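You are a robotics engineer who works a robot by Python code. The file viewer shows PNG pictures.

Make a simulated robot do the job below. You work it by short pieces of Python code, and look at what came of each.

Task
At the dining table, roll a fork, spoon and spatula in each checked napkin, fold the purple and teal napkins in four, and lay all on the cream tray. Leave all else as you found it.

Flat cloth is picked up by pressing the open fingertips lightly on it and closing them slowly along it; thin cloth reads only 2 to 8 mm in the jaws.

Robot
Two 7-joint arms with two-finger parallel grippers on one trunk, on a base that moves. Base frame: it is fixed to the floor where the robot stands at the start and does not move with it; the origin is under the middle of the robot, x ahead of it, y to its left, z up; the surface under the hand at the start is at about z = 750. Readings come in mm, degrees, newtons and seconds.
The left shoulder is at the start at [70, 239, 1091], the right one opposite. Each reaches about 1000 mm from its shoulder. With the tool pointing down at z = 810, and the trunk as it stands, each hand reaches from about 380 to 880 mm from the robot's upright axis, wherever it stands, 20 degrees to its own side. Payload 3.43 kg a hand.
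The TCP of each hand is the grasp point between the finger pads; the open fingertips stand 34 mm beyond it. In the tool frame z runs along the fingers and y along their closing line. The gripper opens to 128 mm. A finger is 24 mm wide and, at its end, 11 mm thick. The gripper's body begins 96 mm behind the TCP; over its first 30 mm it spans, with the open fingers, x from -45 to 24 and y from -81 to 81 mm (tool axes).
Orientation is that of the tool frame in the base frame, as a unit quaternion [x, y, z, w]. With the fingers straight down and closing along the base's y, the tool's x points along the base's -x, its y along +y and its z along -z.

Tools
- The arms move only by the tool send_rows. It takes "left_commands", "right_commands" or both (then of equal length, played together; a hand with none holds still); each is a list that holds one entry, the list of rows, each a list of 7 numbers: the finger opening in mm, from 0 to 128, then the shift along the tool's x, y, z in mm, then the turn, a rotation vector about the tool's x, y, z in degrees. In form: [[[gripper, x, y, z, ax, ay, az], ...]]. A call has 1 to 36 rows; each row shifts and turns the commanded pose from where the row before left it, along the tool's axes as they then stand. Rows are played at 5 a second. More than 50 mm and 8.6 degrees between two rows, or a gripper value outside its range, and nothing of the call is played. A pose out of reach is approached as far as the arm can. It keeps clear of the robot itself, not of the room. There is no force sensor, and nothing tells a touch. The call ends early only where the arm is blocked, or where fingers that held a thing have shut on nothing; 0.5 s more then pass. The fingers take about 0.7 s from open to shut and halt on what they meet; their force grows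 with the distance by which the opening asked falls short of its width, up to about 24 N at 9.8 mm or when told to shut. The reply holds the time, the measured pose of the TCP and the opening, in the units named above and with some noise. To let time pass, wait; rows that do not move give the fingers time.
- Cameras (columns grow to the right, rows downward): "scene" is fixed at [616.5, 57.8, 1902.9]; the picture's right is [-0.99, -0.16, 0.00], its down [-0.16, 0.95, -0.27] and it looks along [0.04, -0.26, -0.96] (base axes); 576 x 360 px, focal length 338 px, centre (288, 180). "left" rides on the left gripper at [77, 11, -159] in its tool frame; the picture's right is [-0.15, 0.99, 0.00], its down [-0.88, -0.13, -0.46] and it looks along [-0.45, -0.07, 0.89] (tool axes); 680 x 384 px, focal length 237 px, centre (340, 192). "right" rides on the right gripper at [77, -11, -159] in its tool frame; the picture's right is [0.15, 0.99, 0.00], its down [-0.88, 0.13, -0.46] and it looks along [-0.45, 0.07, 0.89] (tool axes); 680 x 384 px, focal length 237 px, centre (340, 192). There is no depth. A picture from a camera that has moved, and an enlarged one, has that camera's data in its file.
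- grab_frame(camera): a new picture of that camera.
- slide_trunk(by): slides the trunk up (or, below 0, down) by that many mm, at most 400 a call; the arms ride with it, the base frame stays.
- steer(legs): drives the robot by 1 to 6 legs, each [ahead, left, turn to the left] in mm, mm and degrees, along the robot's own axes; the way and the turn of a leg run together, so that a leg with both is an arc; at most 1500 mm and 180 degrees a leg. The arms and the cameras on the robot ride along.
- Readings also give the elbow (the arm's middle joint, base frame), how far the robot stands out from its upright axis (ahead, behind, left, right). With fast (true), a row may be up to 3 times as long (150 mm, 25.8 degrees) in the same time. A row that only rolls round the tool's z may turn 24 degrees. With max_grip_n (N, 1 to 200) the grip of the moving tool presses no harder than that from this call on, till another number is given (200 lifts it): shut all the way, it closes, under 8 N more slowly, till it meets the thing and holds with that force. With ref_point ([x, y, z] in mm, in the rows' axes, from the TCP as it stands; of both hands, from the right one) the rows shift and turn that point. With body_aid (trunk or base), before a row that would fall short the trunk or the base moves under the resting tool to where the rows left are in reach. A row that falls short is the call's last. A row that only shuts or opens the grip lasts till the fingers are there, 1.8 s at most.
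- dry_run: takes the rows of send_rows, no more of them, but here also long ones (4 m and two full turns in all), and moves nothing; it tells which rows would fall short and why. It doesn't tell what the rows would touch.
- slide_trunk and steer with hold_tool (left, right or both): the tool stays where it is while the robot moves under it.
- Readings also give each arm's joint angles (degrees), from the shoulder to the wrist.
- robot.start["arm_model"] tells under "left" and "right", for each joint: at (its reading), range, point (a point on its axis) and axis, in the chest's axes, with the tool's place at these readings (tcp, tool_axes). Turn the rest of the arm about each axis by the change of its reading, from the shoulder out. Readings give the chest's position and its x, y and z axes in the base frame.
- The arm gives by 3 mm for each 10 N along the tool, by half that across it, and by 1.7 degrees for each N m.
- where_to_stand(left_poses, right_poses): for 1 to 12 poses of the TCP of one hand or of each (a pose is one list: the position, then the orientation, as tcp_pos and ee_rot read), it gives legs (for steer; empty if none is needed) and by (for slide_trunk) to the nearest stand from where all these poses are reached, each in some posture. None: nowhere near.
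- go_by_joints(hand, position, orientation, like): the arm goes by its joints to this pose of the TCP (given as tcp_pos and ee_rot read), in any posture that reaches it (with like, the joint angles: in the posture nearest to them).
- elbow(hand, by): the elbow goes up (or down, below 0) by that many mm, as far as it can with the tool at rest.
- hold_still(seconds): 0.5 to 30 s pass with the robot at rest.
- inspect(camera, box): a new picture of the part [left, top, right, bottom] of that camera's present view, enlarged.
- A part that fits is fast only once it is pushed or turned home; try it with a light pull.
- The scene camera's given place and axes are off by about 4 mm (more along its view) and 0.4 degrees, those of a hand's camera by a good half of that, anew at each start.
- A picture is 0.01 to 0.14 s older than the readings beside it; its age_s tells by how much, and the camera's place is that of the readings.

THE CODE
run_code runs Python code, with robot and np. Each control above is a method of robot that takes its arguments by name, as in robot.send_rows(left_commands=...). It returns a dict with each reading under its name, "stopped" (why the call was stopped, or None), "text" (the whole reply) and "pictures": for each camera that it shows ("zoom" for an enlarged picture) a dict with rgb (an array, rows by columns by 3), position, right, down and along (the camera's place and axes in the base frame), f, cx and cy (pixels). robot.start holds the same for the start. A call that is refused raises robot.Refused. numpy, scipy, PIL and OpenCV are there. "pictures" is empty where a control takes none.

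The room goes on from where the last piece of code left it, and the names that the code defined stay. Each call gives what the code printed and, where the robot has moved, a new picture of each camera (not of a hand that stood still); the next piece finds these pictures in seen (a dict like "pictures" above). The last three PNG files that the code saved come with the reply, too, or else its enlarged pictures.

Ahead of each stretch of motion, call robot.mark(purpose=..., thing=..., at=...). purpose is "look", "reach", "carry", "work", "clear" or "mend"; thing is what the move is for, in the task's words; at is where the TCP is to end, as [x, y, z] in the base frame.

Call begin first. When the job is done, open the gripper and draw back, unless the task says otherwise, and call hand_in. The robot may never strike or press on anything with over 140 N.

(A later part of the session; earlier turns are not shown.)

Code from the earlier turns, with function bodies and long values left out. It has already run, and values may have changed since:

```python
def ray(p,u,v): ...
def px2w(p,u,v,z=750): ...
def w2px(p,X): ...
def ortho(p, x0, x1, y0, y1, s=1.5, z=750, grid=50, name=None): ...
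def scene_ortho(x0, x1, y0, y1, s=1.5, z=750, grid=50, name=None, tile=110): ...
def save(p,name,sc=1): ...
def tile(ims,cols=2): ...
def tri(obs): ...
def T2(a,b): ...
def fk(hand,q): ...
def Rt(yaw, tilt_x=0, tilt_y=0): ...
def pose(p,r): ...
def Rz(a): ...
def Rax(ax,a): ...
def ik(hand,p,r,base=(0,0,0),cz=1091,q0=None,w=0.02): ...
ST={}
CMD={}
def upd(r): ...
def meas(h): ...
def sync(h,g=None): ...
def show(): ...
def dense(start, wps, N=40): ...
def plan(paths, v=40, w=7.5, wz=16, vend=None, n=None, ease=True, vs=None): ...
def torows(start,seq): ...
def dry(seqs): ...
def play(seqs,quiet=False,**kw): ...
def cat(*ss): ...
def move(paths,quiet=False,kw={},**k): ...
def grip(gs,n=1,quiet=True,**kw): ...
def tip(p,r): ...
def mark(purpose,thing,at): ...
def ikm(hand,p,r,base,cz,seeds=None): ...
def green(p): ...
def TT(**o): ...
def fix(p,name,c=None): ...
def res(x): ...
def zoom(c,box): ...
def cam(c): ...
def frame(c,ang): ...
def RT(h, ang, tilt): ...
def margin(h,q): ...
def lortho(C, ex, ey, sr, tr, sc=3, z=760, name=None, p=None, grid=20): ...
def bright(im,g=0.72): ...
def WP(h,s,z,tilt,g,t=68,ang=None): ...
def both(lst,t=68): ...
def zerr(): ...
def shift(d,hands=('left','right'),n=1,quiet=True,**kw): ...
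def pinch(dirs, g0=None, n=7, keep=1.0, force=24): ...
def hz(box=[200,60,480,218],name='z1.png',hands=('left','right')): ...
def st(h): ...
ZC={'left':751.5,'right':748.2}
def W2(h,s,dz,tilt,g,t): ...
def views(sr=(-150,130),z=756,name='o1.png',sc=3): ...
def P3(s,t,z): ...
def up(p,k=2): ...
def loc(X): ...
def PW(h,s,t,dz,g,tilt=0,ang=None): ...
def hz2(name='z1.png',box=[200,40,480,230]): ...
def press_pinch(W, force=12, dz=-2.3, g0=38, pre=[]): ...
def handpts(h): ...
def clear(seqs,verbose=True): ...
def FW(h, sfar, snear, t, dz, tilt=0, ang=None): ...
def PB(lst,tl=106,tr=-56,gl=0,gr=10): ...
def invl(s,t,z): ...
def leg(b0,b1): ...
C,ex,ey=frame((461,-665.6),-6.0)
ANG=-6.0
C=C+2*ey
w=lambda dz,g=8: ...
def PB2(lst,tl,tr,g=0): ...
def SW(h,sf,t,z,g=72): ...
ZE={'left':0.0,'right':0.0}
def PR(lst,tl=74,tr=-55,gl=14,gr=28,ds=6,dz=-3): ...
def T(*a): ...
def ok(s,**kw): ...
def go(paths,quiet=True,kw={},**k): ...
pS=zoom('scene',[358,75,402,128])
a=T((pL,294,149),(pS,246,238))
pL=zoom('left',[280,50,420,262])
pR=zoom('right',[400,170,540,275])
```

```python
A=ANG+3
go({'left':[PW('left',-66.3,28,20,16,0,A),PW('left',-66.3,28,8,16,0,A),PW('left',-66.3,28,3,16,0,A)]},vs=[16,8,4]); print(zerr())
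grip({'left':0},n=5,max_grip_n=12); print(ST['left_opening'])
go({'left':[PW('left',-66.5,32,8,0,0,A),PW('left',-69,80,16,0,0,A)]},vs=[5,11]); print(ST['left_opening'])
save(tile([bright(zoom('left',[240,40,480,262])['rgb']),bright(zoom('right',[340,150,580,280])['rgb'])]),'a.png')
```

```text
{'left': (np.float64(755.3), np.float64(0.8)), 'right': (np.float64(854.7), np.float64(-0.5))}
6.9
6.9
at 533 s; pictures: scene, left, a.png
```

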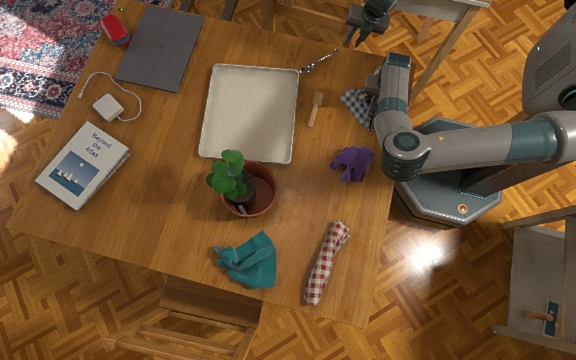

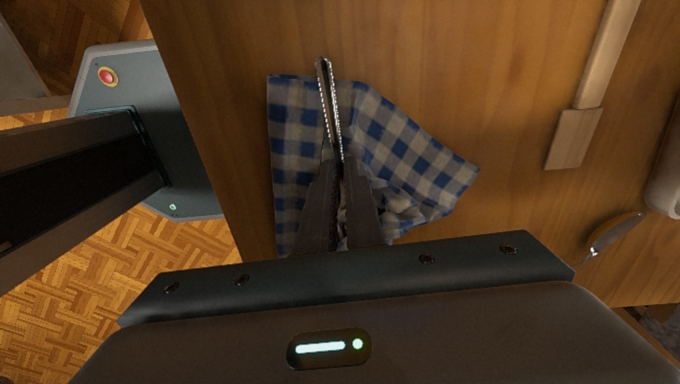

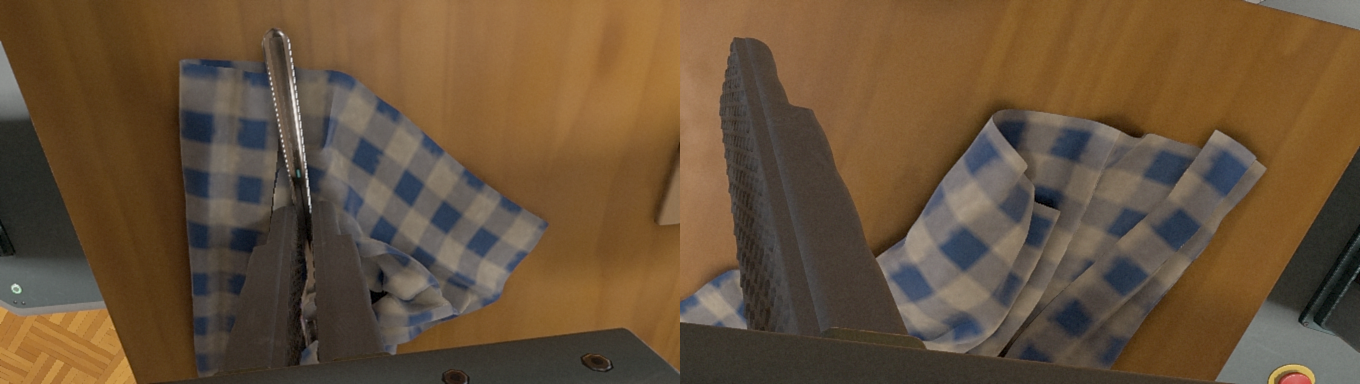

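```python
go({'left':[PW('left',-76,112,28,0,0,A),PW('left',-84,125,62,0,0,A)]},vs=[10,12]); print(ST['left_opening'])
save(tile([bright(zoom('left',[240,40,480,262])['rgb']),bright(zoom('right',[340,150,580,280])['rgb'])]),'a.png')
```

```text
6.9
at 535 s; pictures: scene, left, a.png
```

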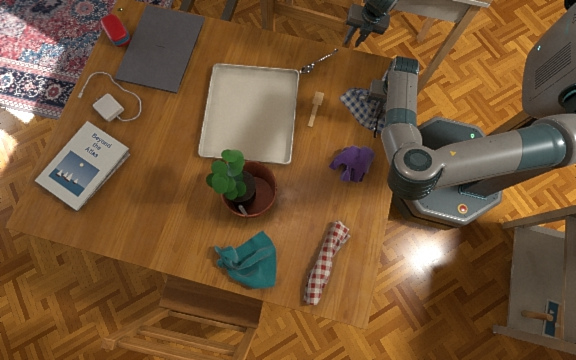

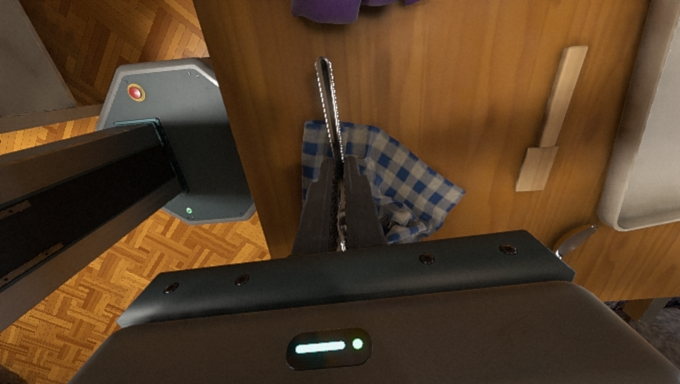

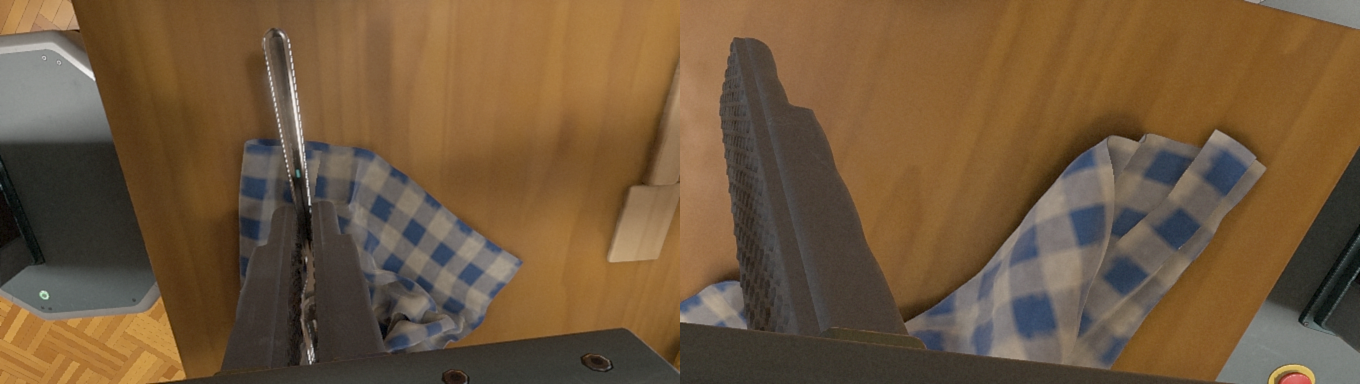

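```python
mark('mend','blue checked napkin',PW('right',-100,-70,62,40)[0])
go({'right':[PW('right',-100,-70,66,44,0,ANG)]},v=30)
pR=zoom('right',[260,140,420,262]); save(bright(pR['rgb']),'a.png')
save(bright(zoom('scene',[335,60,415,135])['rgb']),'b.png')
```

```text
at 537 s; pictures: scene, right, a.png, b.png
```

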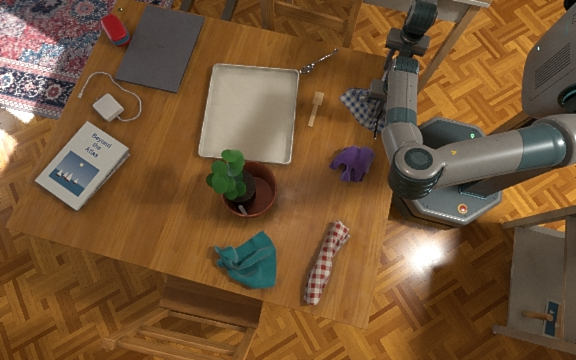

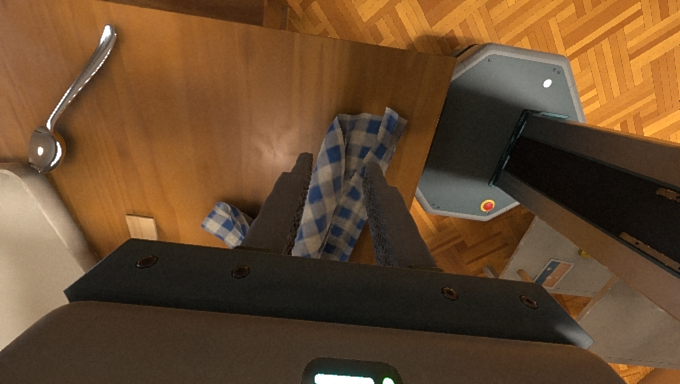

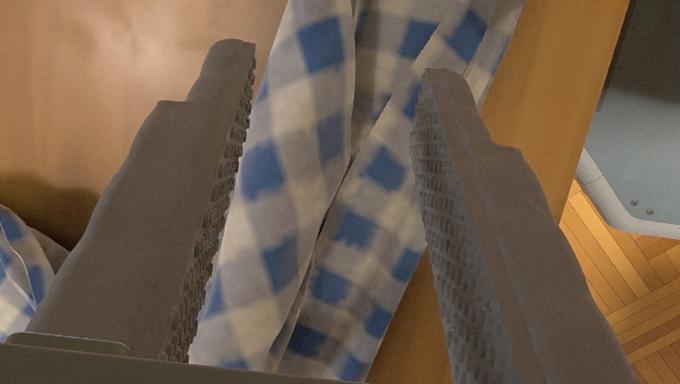

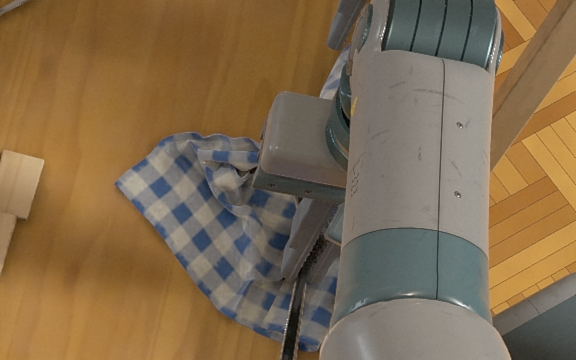

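```python
go({'right':[PW('right',-90,-30,84,50,0,ANG)]},v=20)
pR=zoom('right',[270,150,410,262]); save(bright(pR['rgb']),'a.png')
```

```text
at 539 s; pictures: scene, right, a.png
```

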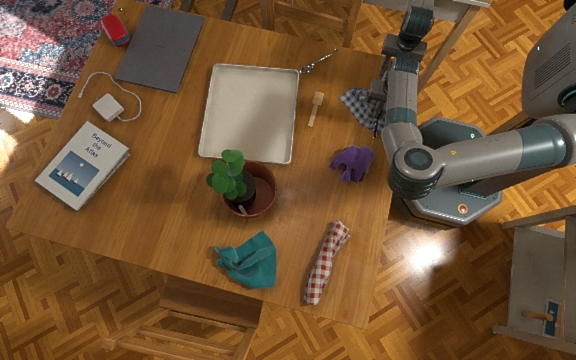

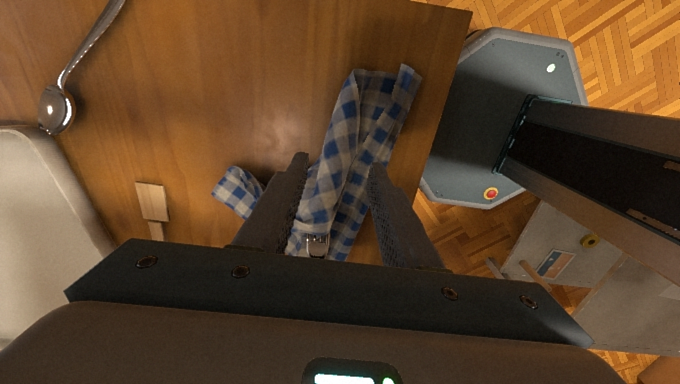

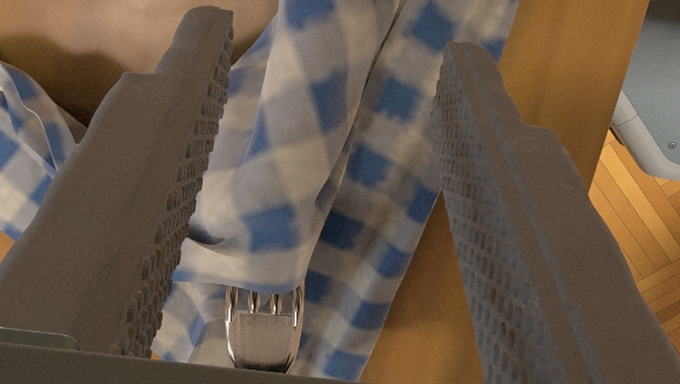

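```python
def PWr(h,s,t,dz,g,tilt=0,ang=None,roll=0):
    # roll>0: the +t end goes up (top of the hand leans toward -t)
    a=np.radians(ANG if ang is None else ang)
    Rr=Rax([np.cos(a),np.sin(a),0],roll)*RT(h,ANG if ang is None else ang,tilt)
    return (tip(P3(s,t,ZC[h]-ZE[h]+dz),Rr),Rr,g)
mark('mend','fork',PW('left',-70,185,85,0)[0])
s=plan({'left':[PWr('left',-84,135,62,0,0,A,10),PWr('left',-84,165,62,0,0,A,24),PWr('left',-70,190,78,0,0,A,22)],
        'right':[PW('right',-92,-85,86,50),PW('right',-95,-125,86,50),PW('right',-95,-125,86,50)]},vs=[18,14,14]); ok(s); clear(s); play(s,quiet=True); print(ST['left_opening'])
save(tile([bright(zoom('left',[240,40,480,262])['rgb']),bright(zoom('right',[220,100,460,270])['rgb'])]),'a.png')
save(bright(zoom('scene',[335,60,415,150])['rgb']),'b.png')
```

```text
{'left': {'pot': 345, 'leaves': 366, 'body_z': 164}, 'right': {'pot': 510, 'leaves': 525, 'body_z': 213}}
6.9
at 541 s; pictures: scene, right, left, a.png, b.png
```

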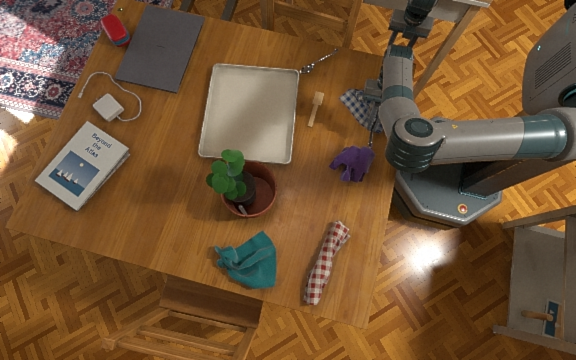

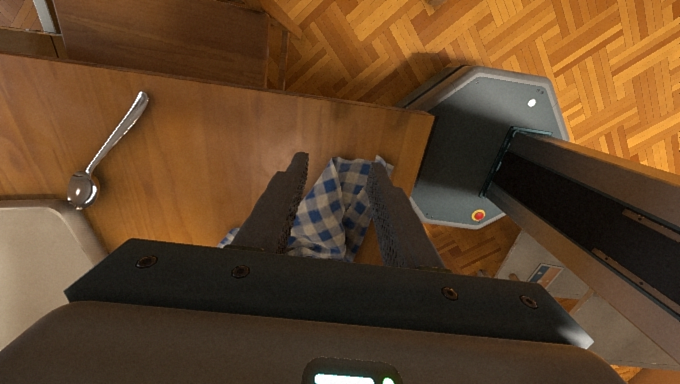

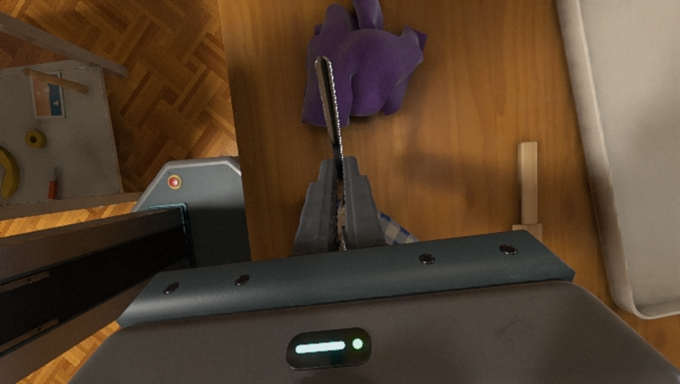

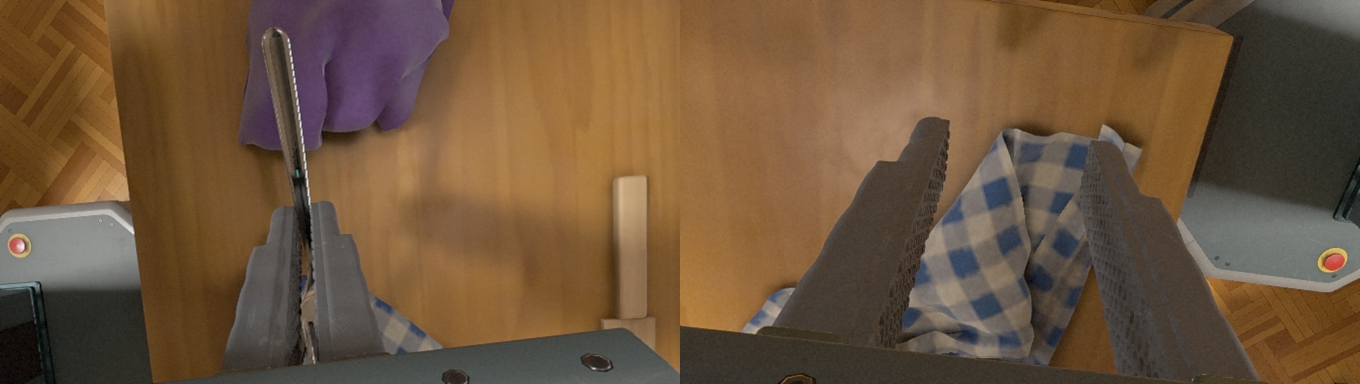

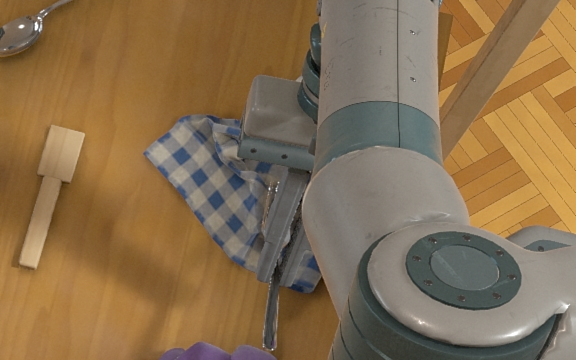

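```python
mark('mend','fork',PW('left',182,116,3,0)[0])
s=plan({'left':[PWr('left',40,170,85,0,0,A,6),PW('left',176,118,45,0,0,A),PW('left',182,116,12,0,0,A),PW('left',182,116,2.5,0,0,A)]},vs=[32,30,14,5]); ok(s); clear(s); play(s,quiet=True); print(zerr())
mark('mend','blue checked napkin',PW('left',-150,140,95,36)[0])
s=plan({'left':[PW('left',182,116,2.5,17,0,A),PW('left',180,116,34,18,0,A),PW('left',40,135,85,36),PW('left',-160,150,100,40,8)],
        'right':[PW('right',-95,-125,86,50),PW('right',-100,-122,86,50),PW('right',-125,-110,88,44),PW('right',-160,-95,90,40,8)]},vs=[1,14,38,38]); ok(s); play(s,quiet=True)
lortho(C,ex,ey,(-210,110),(-160,200),3.2,756,'o1.png')
```

```text
{'left': {'pot': 214, 'leaves': 220, 'body_z': 134}}
{'left': (np.float64(755.1), np.float64(1.1)), 'right': (np.float64(834.1), np.float64(-0.1))}
at 548 s; pictures: scene, right, left, o1.png
```

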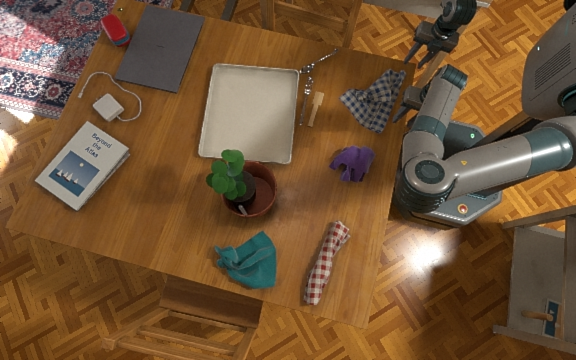

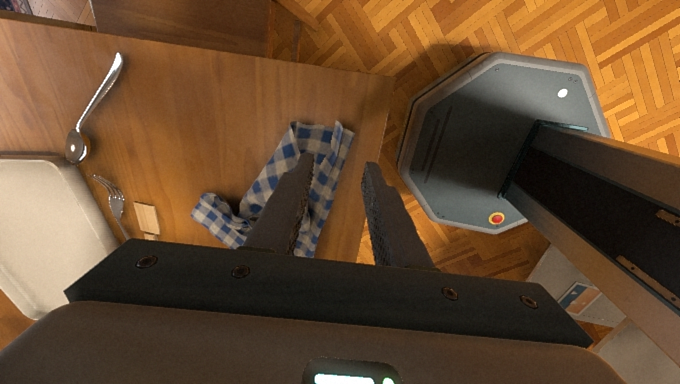

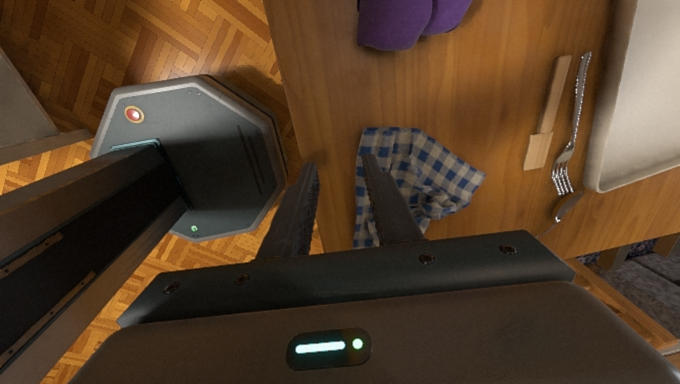

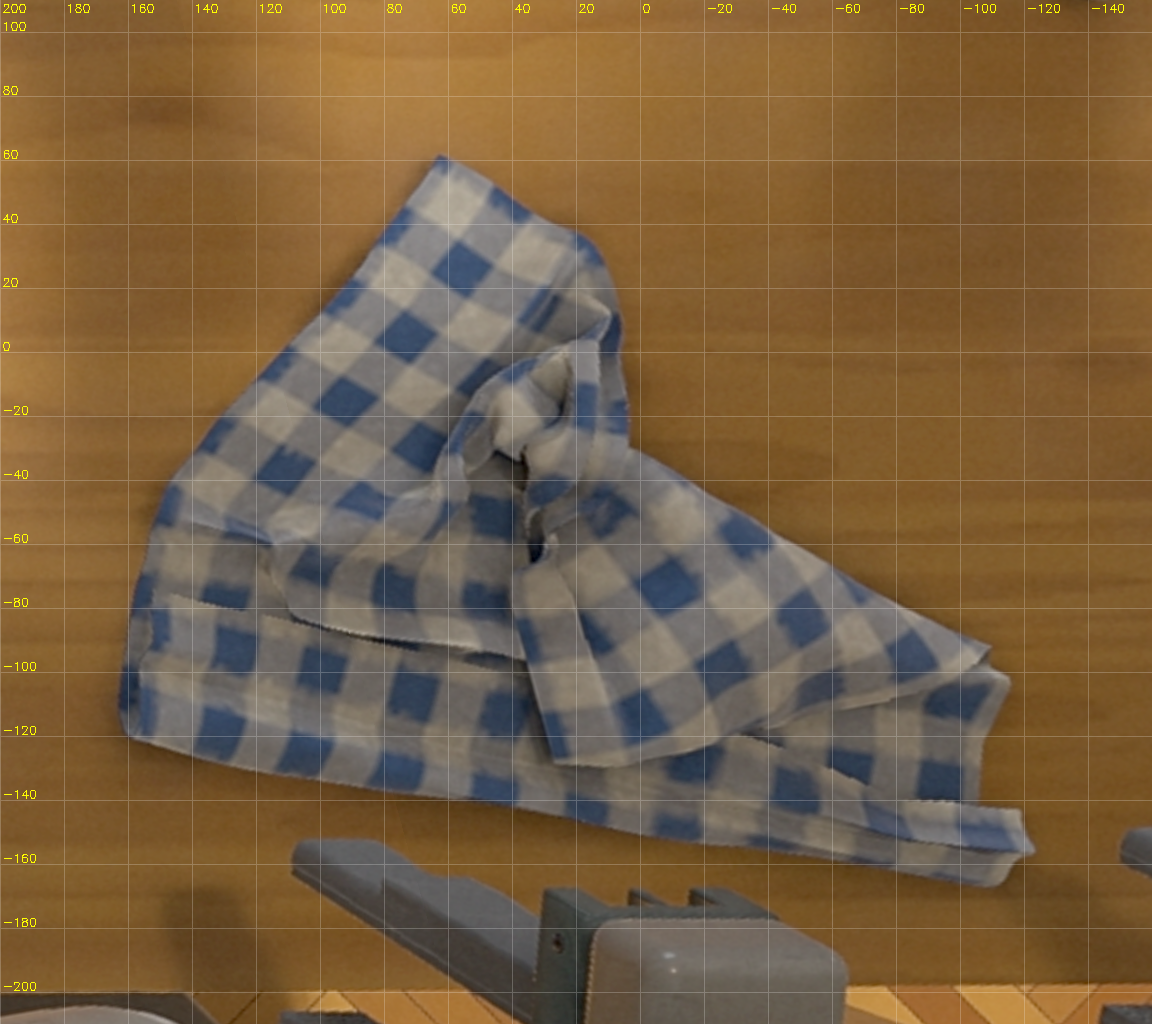

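```python
A=ANG-29
mark('mend','blue checked napkin',PW('left',30,62,-2,0)[0])
go({'left':[PW('left',-40,95,62,36,2,ANG-18),PW('left',30,62,24,36,0,A)]},vs=[38,24])
press_pinch({'left':(30.5,62,A)},15,-2.3,36)
if ST['left_opening']>1:
    s=plan({'left':[PW('left',30,66,40,0,0,A),PW('left',20,110,170,0,0,ANG-15),PW('left',-20,120,300,0,0,ANG)]},vs=[14,36,36]); ok(s); clear(s); play(s,quiet=True); print(ST['left_opening'])
save(bright(zoom('scene',[310,40,430,140])['rgb']),'b.png')
```

```text
{'left': (np.float64(751.4), np.float64(2.2)), 'right': (np.float64(837.3), np.float64(-0.6))} 2.0 41.2
{'left': {'pot': 320, 'leaves': 306, 'body_z': 137}}
2.0
at 558 s; pictures: scene, left, b.png
```

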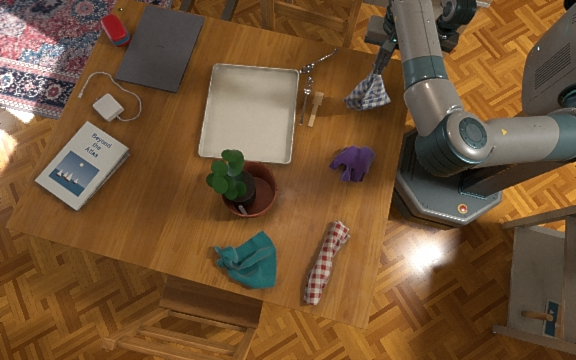

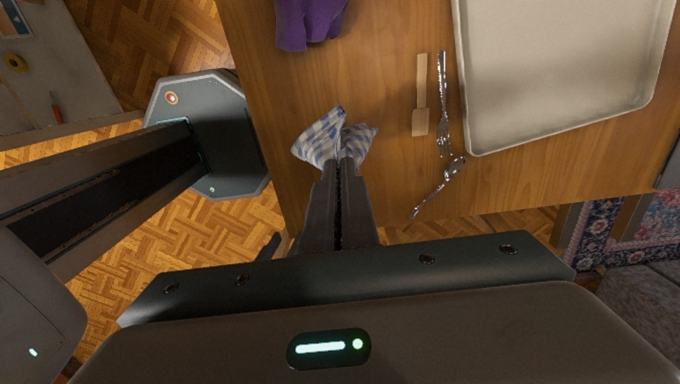

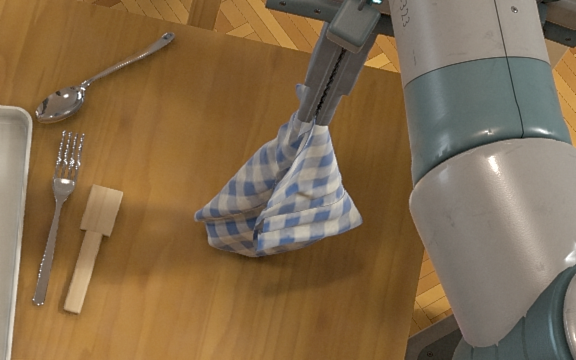

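```python
pS=zoom('scene',[338,58,402,118]); pL=zoom('left',[280,90,400,190]); pR=cam('right')
save(tile([bright(pL['rgb']),bright(pS['rgb'])]),'a.png'); save(bright(pR['rgb']),'b.png')
```

```text
at 561 s; pictures: a.png, b.png
```

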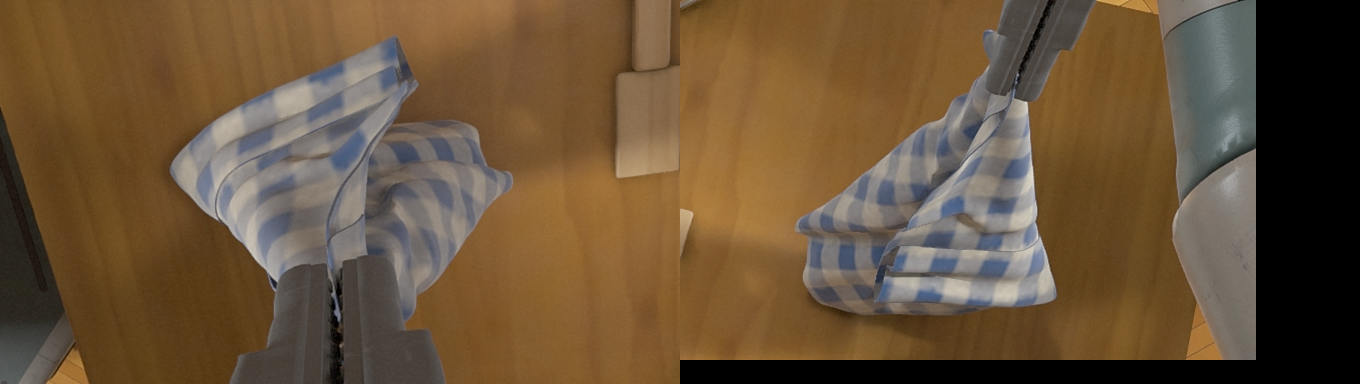

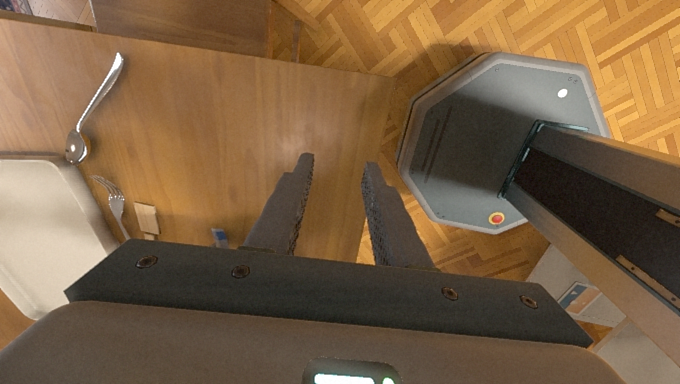

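```python
mark('mend','blue checked napkin',PW('right',-10,-20,110,50)[0])
s=plan({'right':[PWr('right',-20,-20,120,60,0,ANG,35)]},v=32); ok(s); clear(s); play(s,quiet=True)
pR=zoom('right',[200,60,480,262]); save(bright(pR['rgb']),'a.png')
```

```text
{'right': {'pot': 487, 'leaves': 510, 'body_z': 202}}
at 563 s; pictures: scene, right, a.png
```

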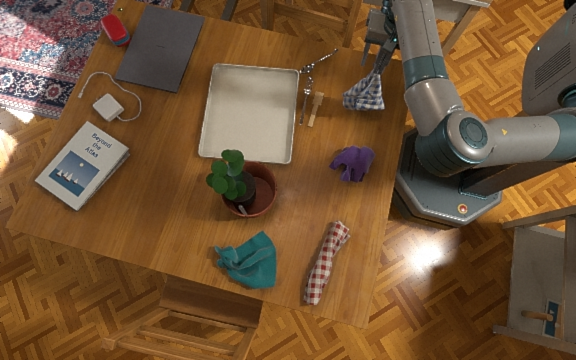

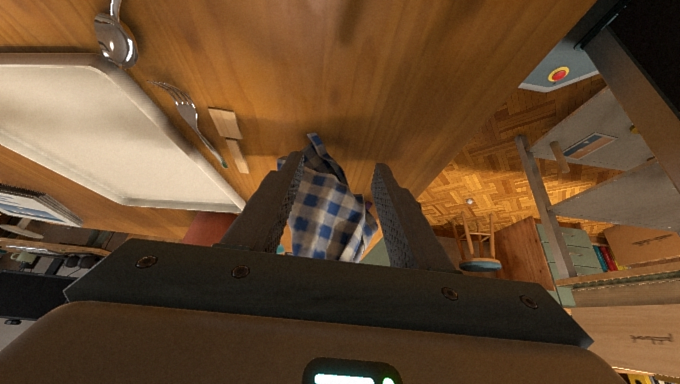

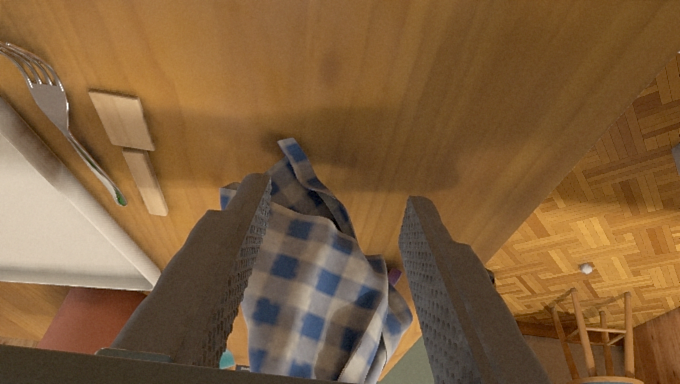

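```python
s=plan({'right':[PWr('right',-15,-25,150,110,0,ANG,50)],'left':[PW('left',-20,135,350,0,0,ANG)]},v=20); ok(s); clear(s); play(s,quiet=True)
pR=zoom('right',[220,110,460,262]); save(bright(pR['rgb'])[::-1,::-1],'a.png')
pS=zoom('scene',[338,50,402,118]); pL=zoom('left',[280,90,400,190])
save(tile([bright(pL['rgb']),bright(pS['rgb'])]),'b.png')
```

```text
{'right': {'pot': 488, 'leaves': 511, 'body_z': 182}, 'left': {'pot': 409, 'leaves': 386, 'body_z': 442}}
at 565 s; pictures: scene, right, left, a.png, b.png
```

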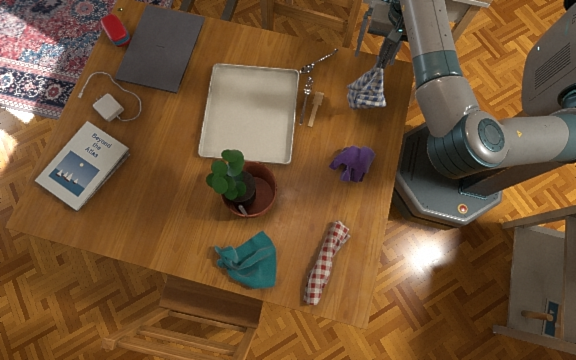

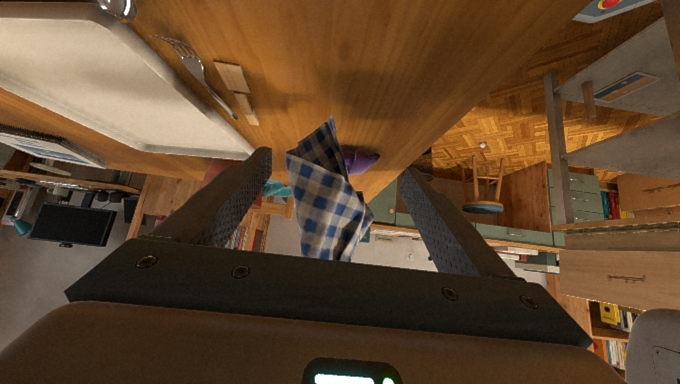

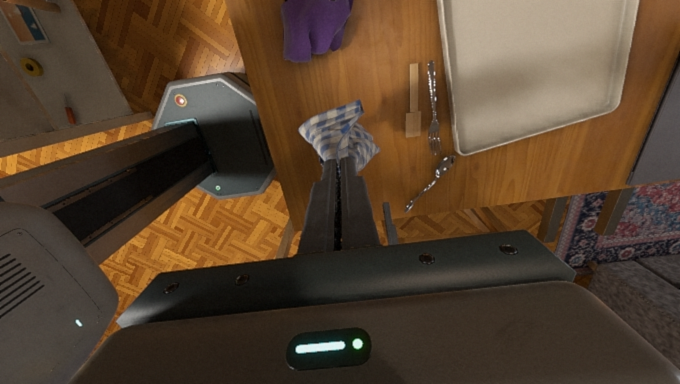

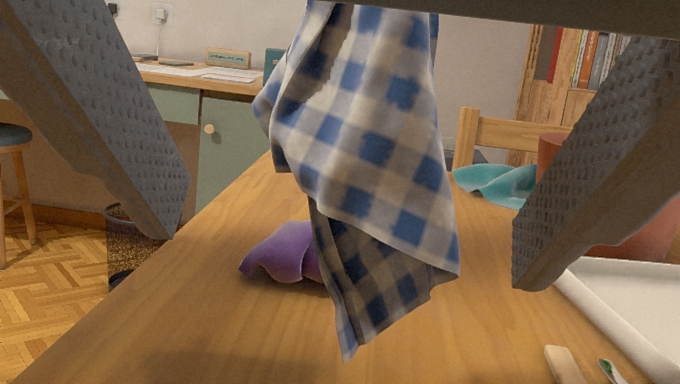

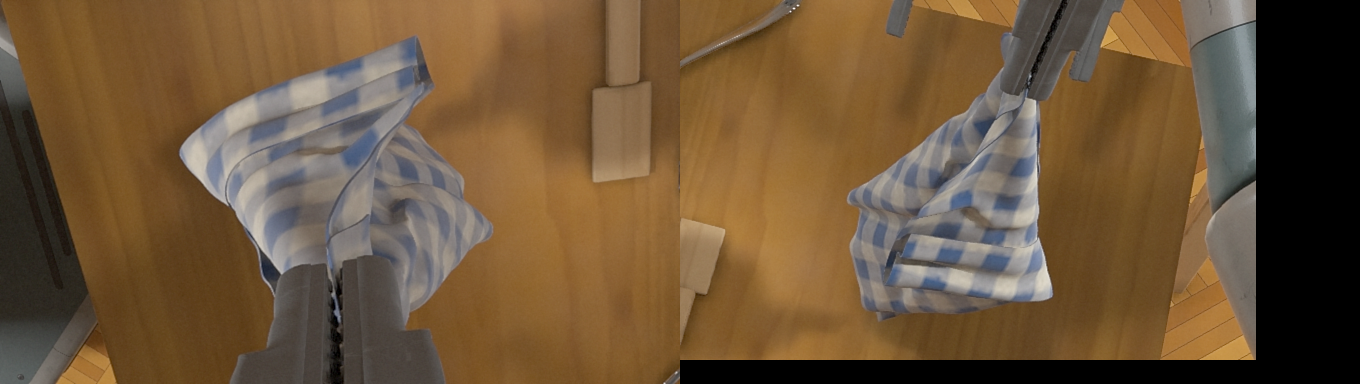

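```python
s=plan({'left':[PW('left',-20,135,350,0,0,ANG+65)]},v=20,wz=12); ok(s); clear(s); play(s,quiet=True)
robot.hold_still(seconds=0.8)
pR=zoom('right',[220,110,460,262]); save(bright(pR['rgb'])[::-1,::-1],'a.png')
pS=zoom('scene',[338,50,402,118]); pL=zoom('left',[270,100,410,230])
save(tile([bright(pL['rgb']),bright(pS['rgb'])]),'b.png')
```

```text
{'left': {'pot': 415, 'leaves': 384, 'body_z': 482}}
at 572 s; pictures: scene, left, a.png, b.png
```

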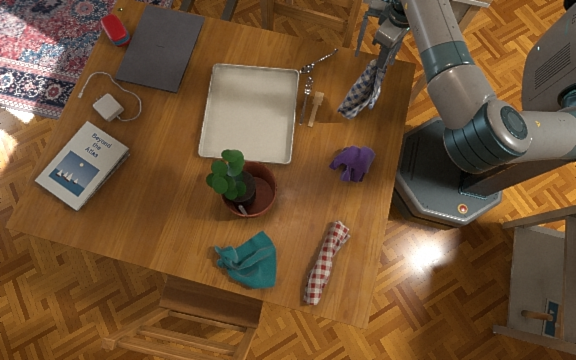

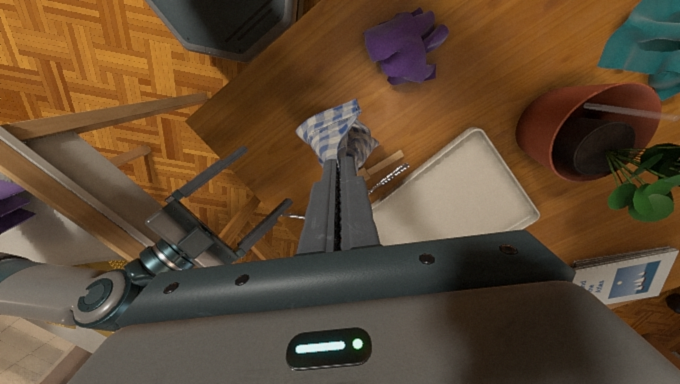

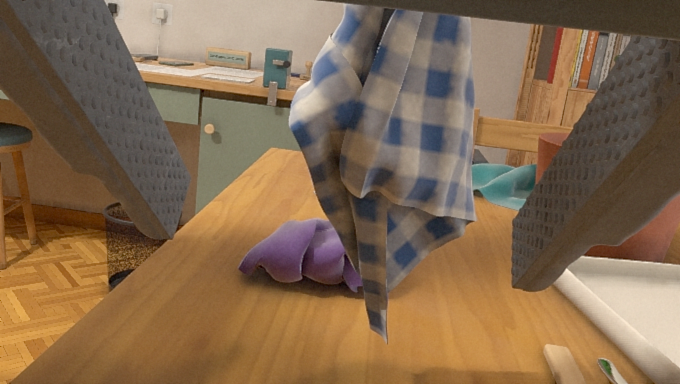

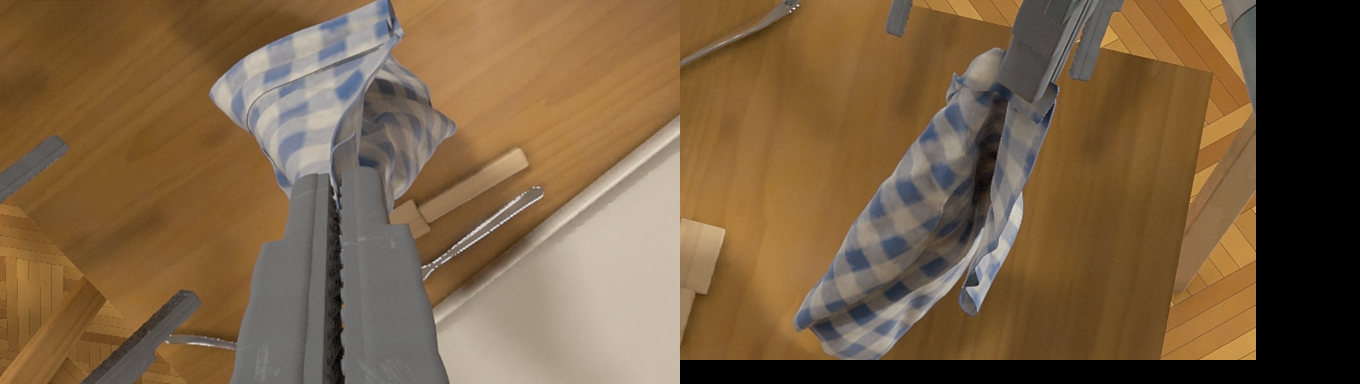

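```python
def fl(u,v): return 680-u,384-v
pRa=pR
for tt in (50,70,90,110):
    o=pRa['position']; d=ray(pRa,*fl(350,185)); d=d[1] if isinstance(d,tuple) else d
    lam=(tt-loc(o)[1])/(d@ey); print(tt,loc(o+lam*d).round(1))
s=plan({'right':[PWr('right',-45,10,165,70,0,ANG,50)]},v=15); ok(s); play(s,quiet=True)
pRb=zoom('right',[220,110,460,262]); save(bright(pRb['rgb'])[::-1,::-1],'a.png')
```

```text
50 [-17.7  50.  143.7]
70 [-18.6  70.  138.7]
90 [-19.5  90.  133.7]
110 [-20.3 110.  128.7]
at 573 s; pictures: scene, right, a.png
```

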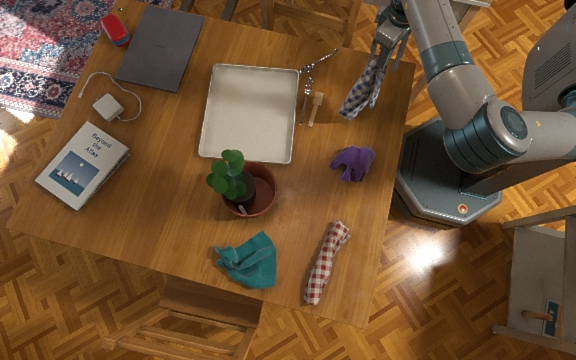

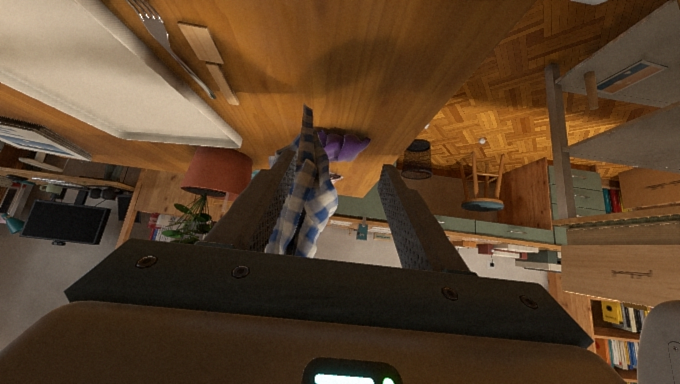

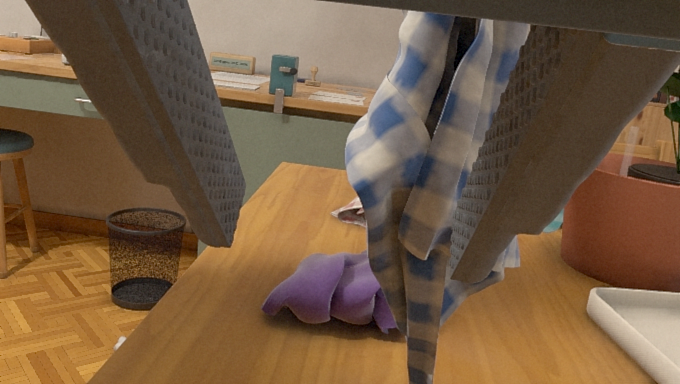

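```python
k1=T((pRa,*fl(362,197)),(pRb,*fl(425,260))); k2=T((pRa,*fl(341,178)),(pRb,*fl(398,233))); T((pRa,*fl(386,342)),(pRb,*fl(432,400)));T((pRa,*fl(474,220)),(pRb,*fl(520,266)))
save(bright(zoom('right',[280,130,350,230])['rgb'])[::-1,::-1],'a.png')
```

```text
[-11.2  58.4 137.1] [0.8 0.8]
[-23.3  78.8 140.4] [1.1 1.1]
[ 14.7 141.7  18.9] [0.4 0.4]
[ 65.9 196.   93. ] [1. 1.]
at 573 s; pictures: a.png
```

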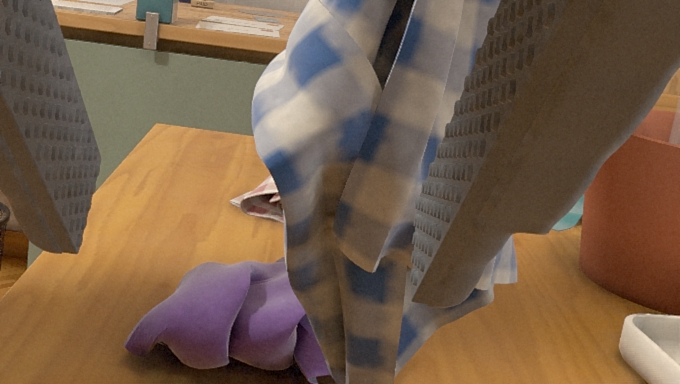

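```python
mark('mend','blue checked napkin',PWr('right',-15,80,143,0,0,ANG,50)[0])
go({'right':[PWr('right',-15,48,168,38,0,ANG,50),PWr('right',-15,81,143,38,0,ANG,50)]},vs=[16,10])
grip({'right':0},n=5,max_grip_n=10); print(ST['left_opening'],ST['right_opening'])
pRb=zoom('right',[220,110,460,262]); save(bright(pRb['rgb'])[::-1,::-1],'a.png')
```

```text
2.0 2.0
at 578 s; pictures: scene, right, a.png
```

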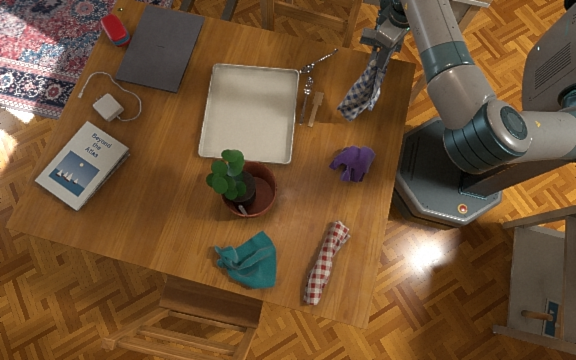

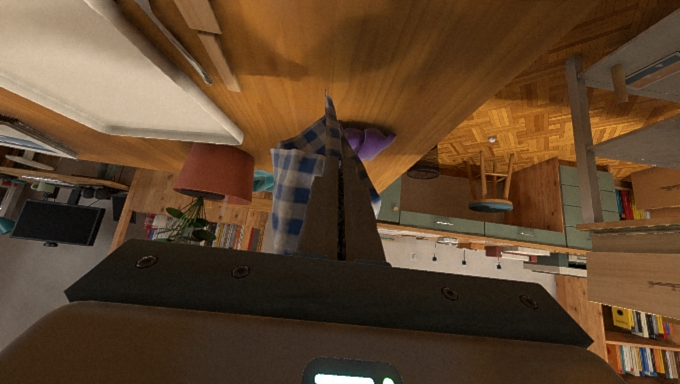

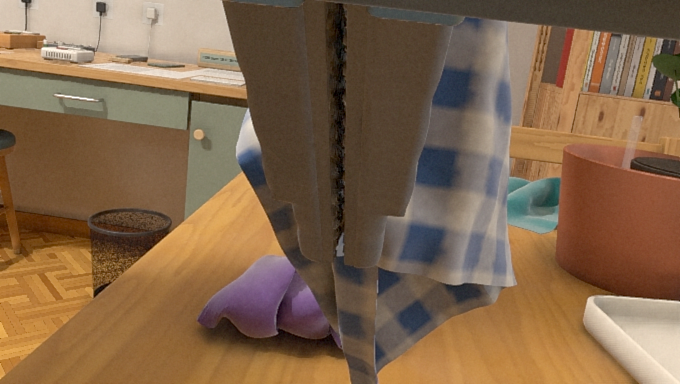

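```python
s=plan({'left':[PW('left',-25,140,345,0,0,ANG+45),PW('left',-35,145,330,0,0,ANG+18),PW('left',-40,145,310,0,0,ANG)],
        'right':[PWr('right',-20,-5,185,0,0,ANG,38),PWr('right',-32,-70,250,0,0,ANG,15),PWr('right',-40,-92,310,0,0,ANG,-5)]},vs=[26,26,20]); ok(s); clear(s)
print([round(np.linalg.norm((a[0]+34*a[1].as_matrix()[:,2])-(b[0]+34*b[1].as_matrix()[:,2]))) for a,b in zip(s['left'],s['right'])])
mark('mend','blue checked napkin',s['right'][-1][0])
play(s,quiet=True); print(ST['left_opening'],ST['right_opening'],loc(np.array(ST['left_tcp_pos'])),loc(np.array(ST['right_tcp_pos'])))
hz2('z1.png',[220,90,460,262]); save(bright(zoom('scene',[320,20,440,120])['rgb']),'b.png')
```

```text
{'left': {'pot': 403, 'leaves': 378, 'body_z': 441}, 'right': {'pot': 412, 'leaves': 436, 'body_z': 186}}
[217, 216, 217, 218, 221, 225, 228, 231, 231, 233, 236, 237]
2.0 2.0 [-39.6 145.9 345. ] [-40.3 -88.4 342.4]
at 582 s; pictures: scene, right, left, z1.png, b.png
```

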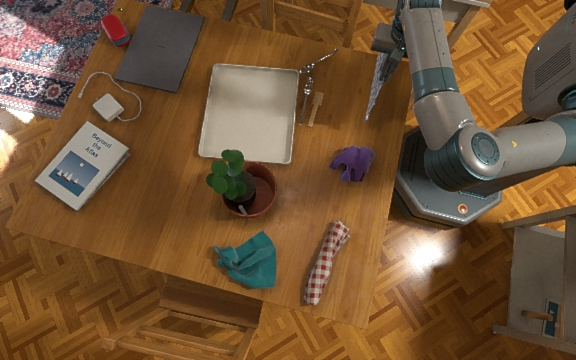

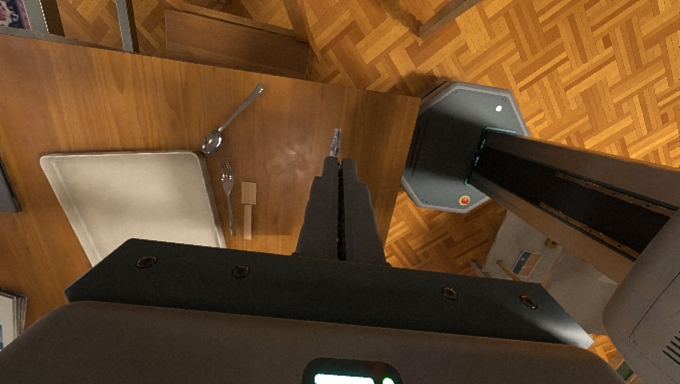

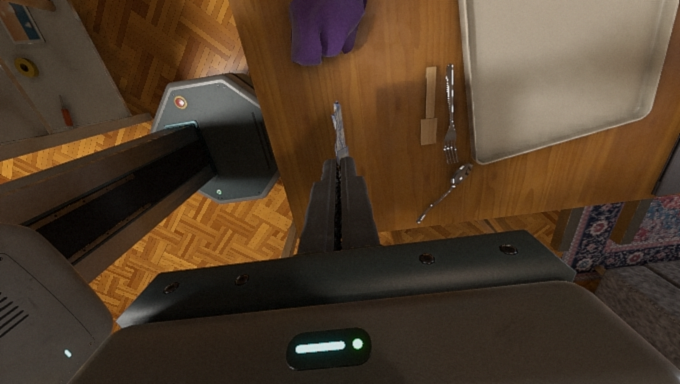

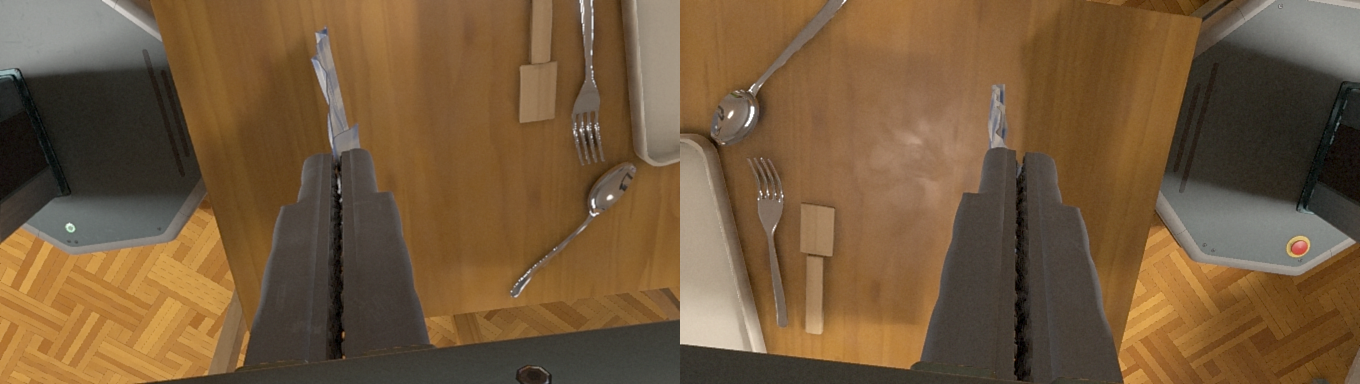

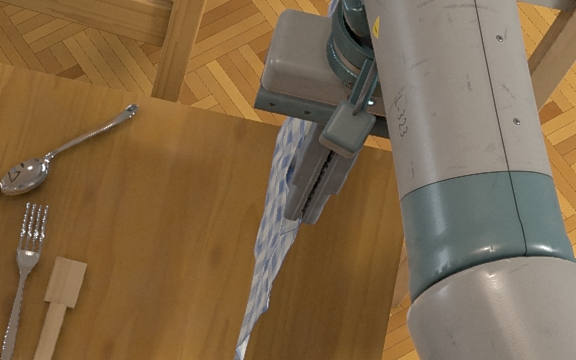

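```python
def PB3(lst,tl,tr,gl=0,gr=0,rl=0,rr=0):
    return {'left':[PWr('left',s,tl,z,gl,t,None,rl) for s,z,t in lst],'right':[PWr('right',s,tr,z,gr,t,None,rr) for s,z,t in lst]}
s=plan(PB3([(-150,305,0),(-205,285,0),(-190,255,-4),(-90,160,-14),(10,66,-26),(58,20,-30),(70,8,-30)],141,-100),vs=[34,24,16,26,26,18,8]); ok(s); clear(s)
mark('mend','blue checked napkin',s['right'][-1][0])
play(s,quiet=True); print(ST['left_opening'],ST['right_opening'],zerr())
a=lortho(C,ex,ey,(-210,100),(-165,25),3,753,p=cam('right')); b=lortho(C,ex,ey,(-210,100),(15,205),3,753,p=cam('left')); save(tile([b,a]),'o2.png')
```

```text
{'left': {'pot': 190, 'leaves': 198, 'body_z': 80}, 'right': {'pot': 481, 'leaves': 484, 'body_z': 77}}
2.0 2.0 {'left': (np.float64(754.9), np.float64(-0.0)), 'right': (np.float64(751.4), np.float64(-0.2))}
at 591 s; pictures: scene, right, left, o2.png
```

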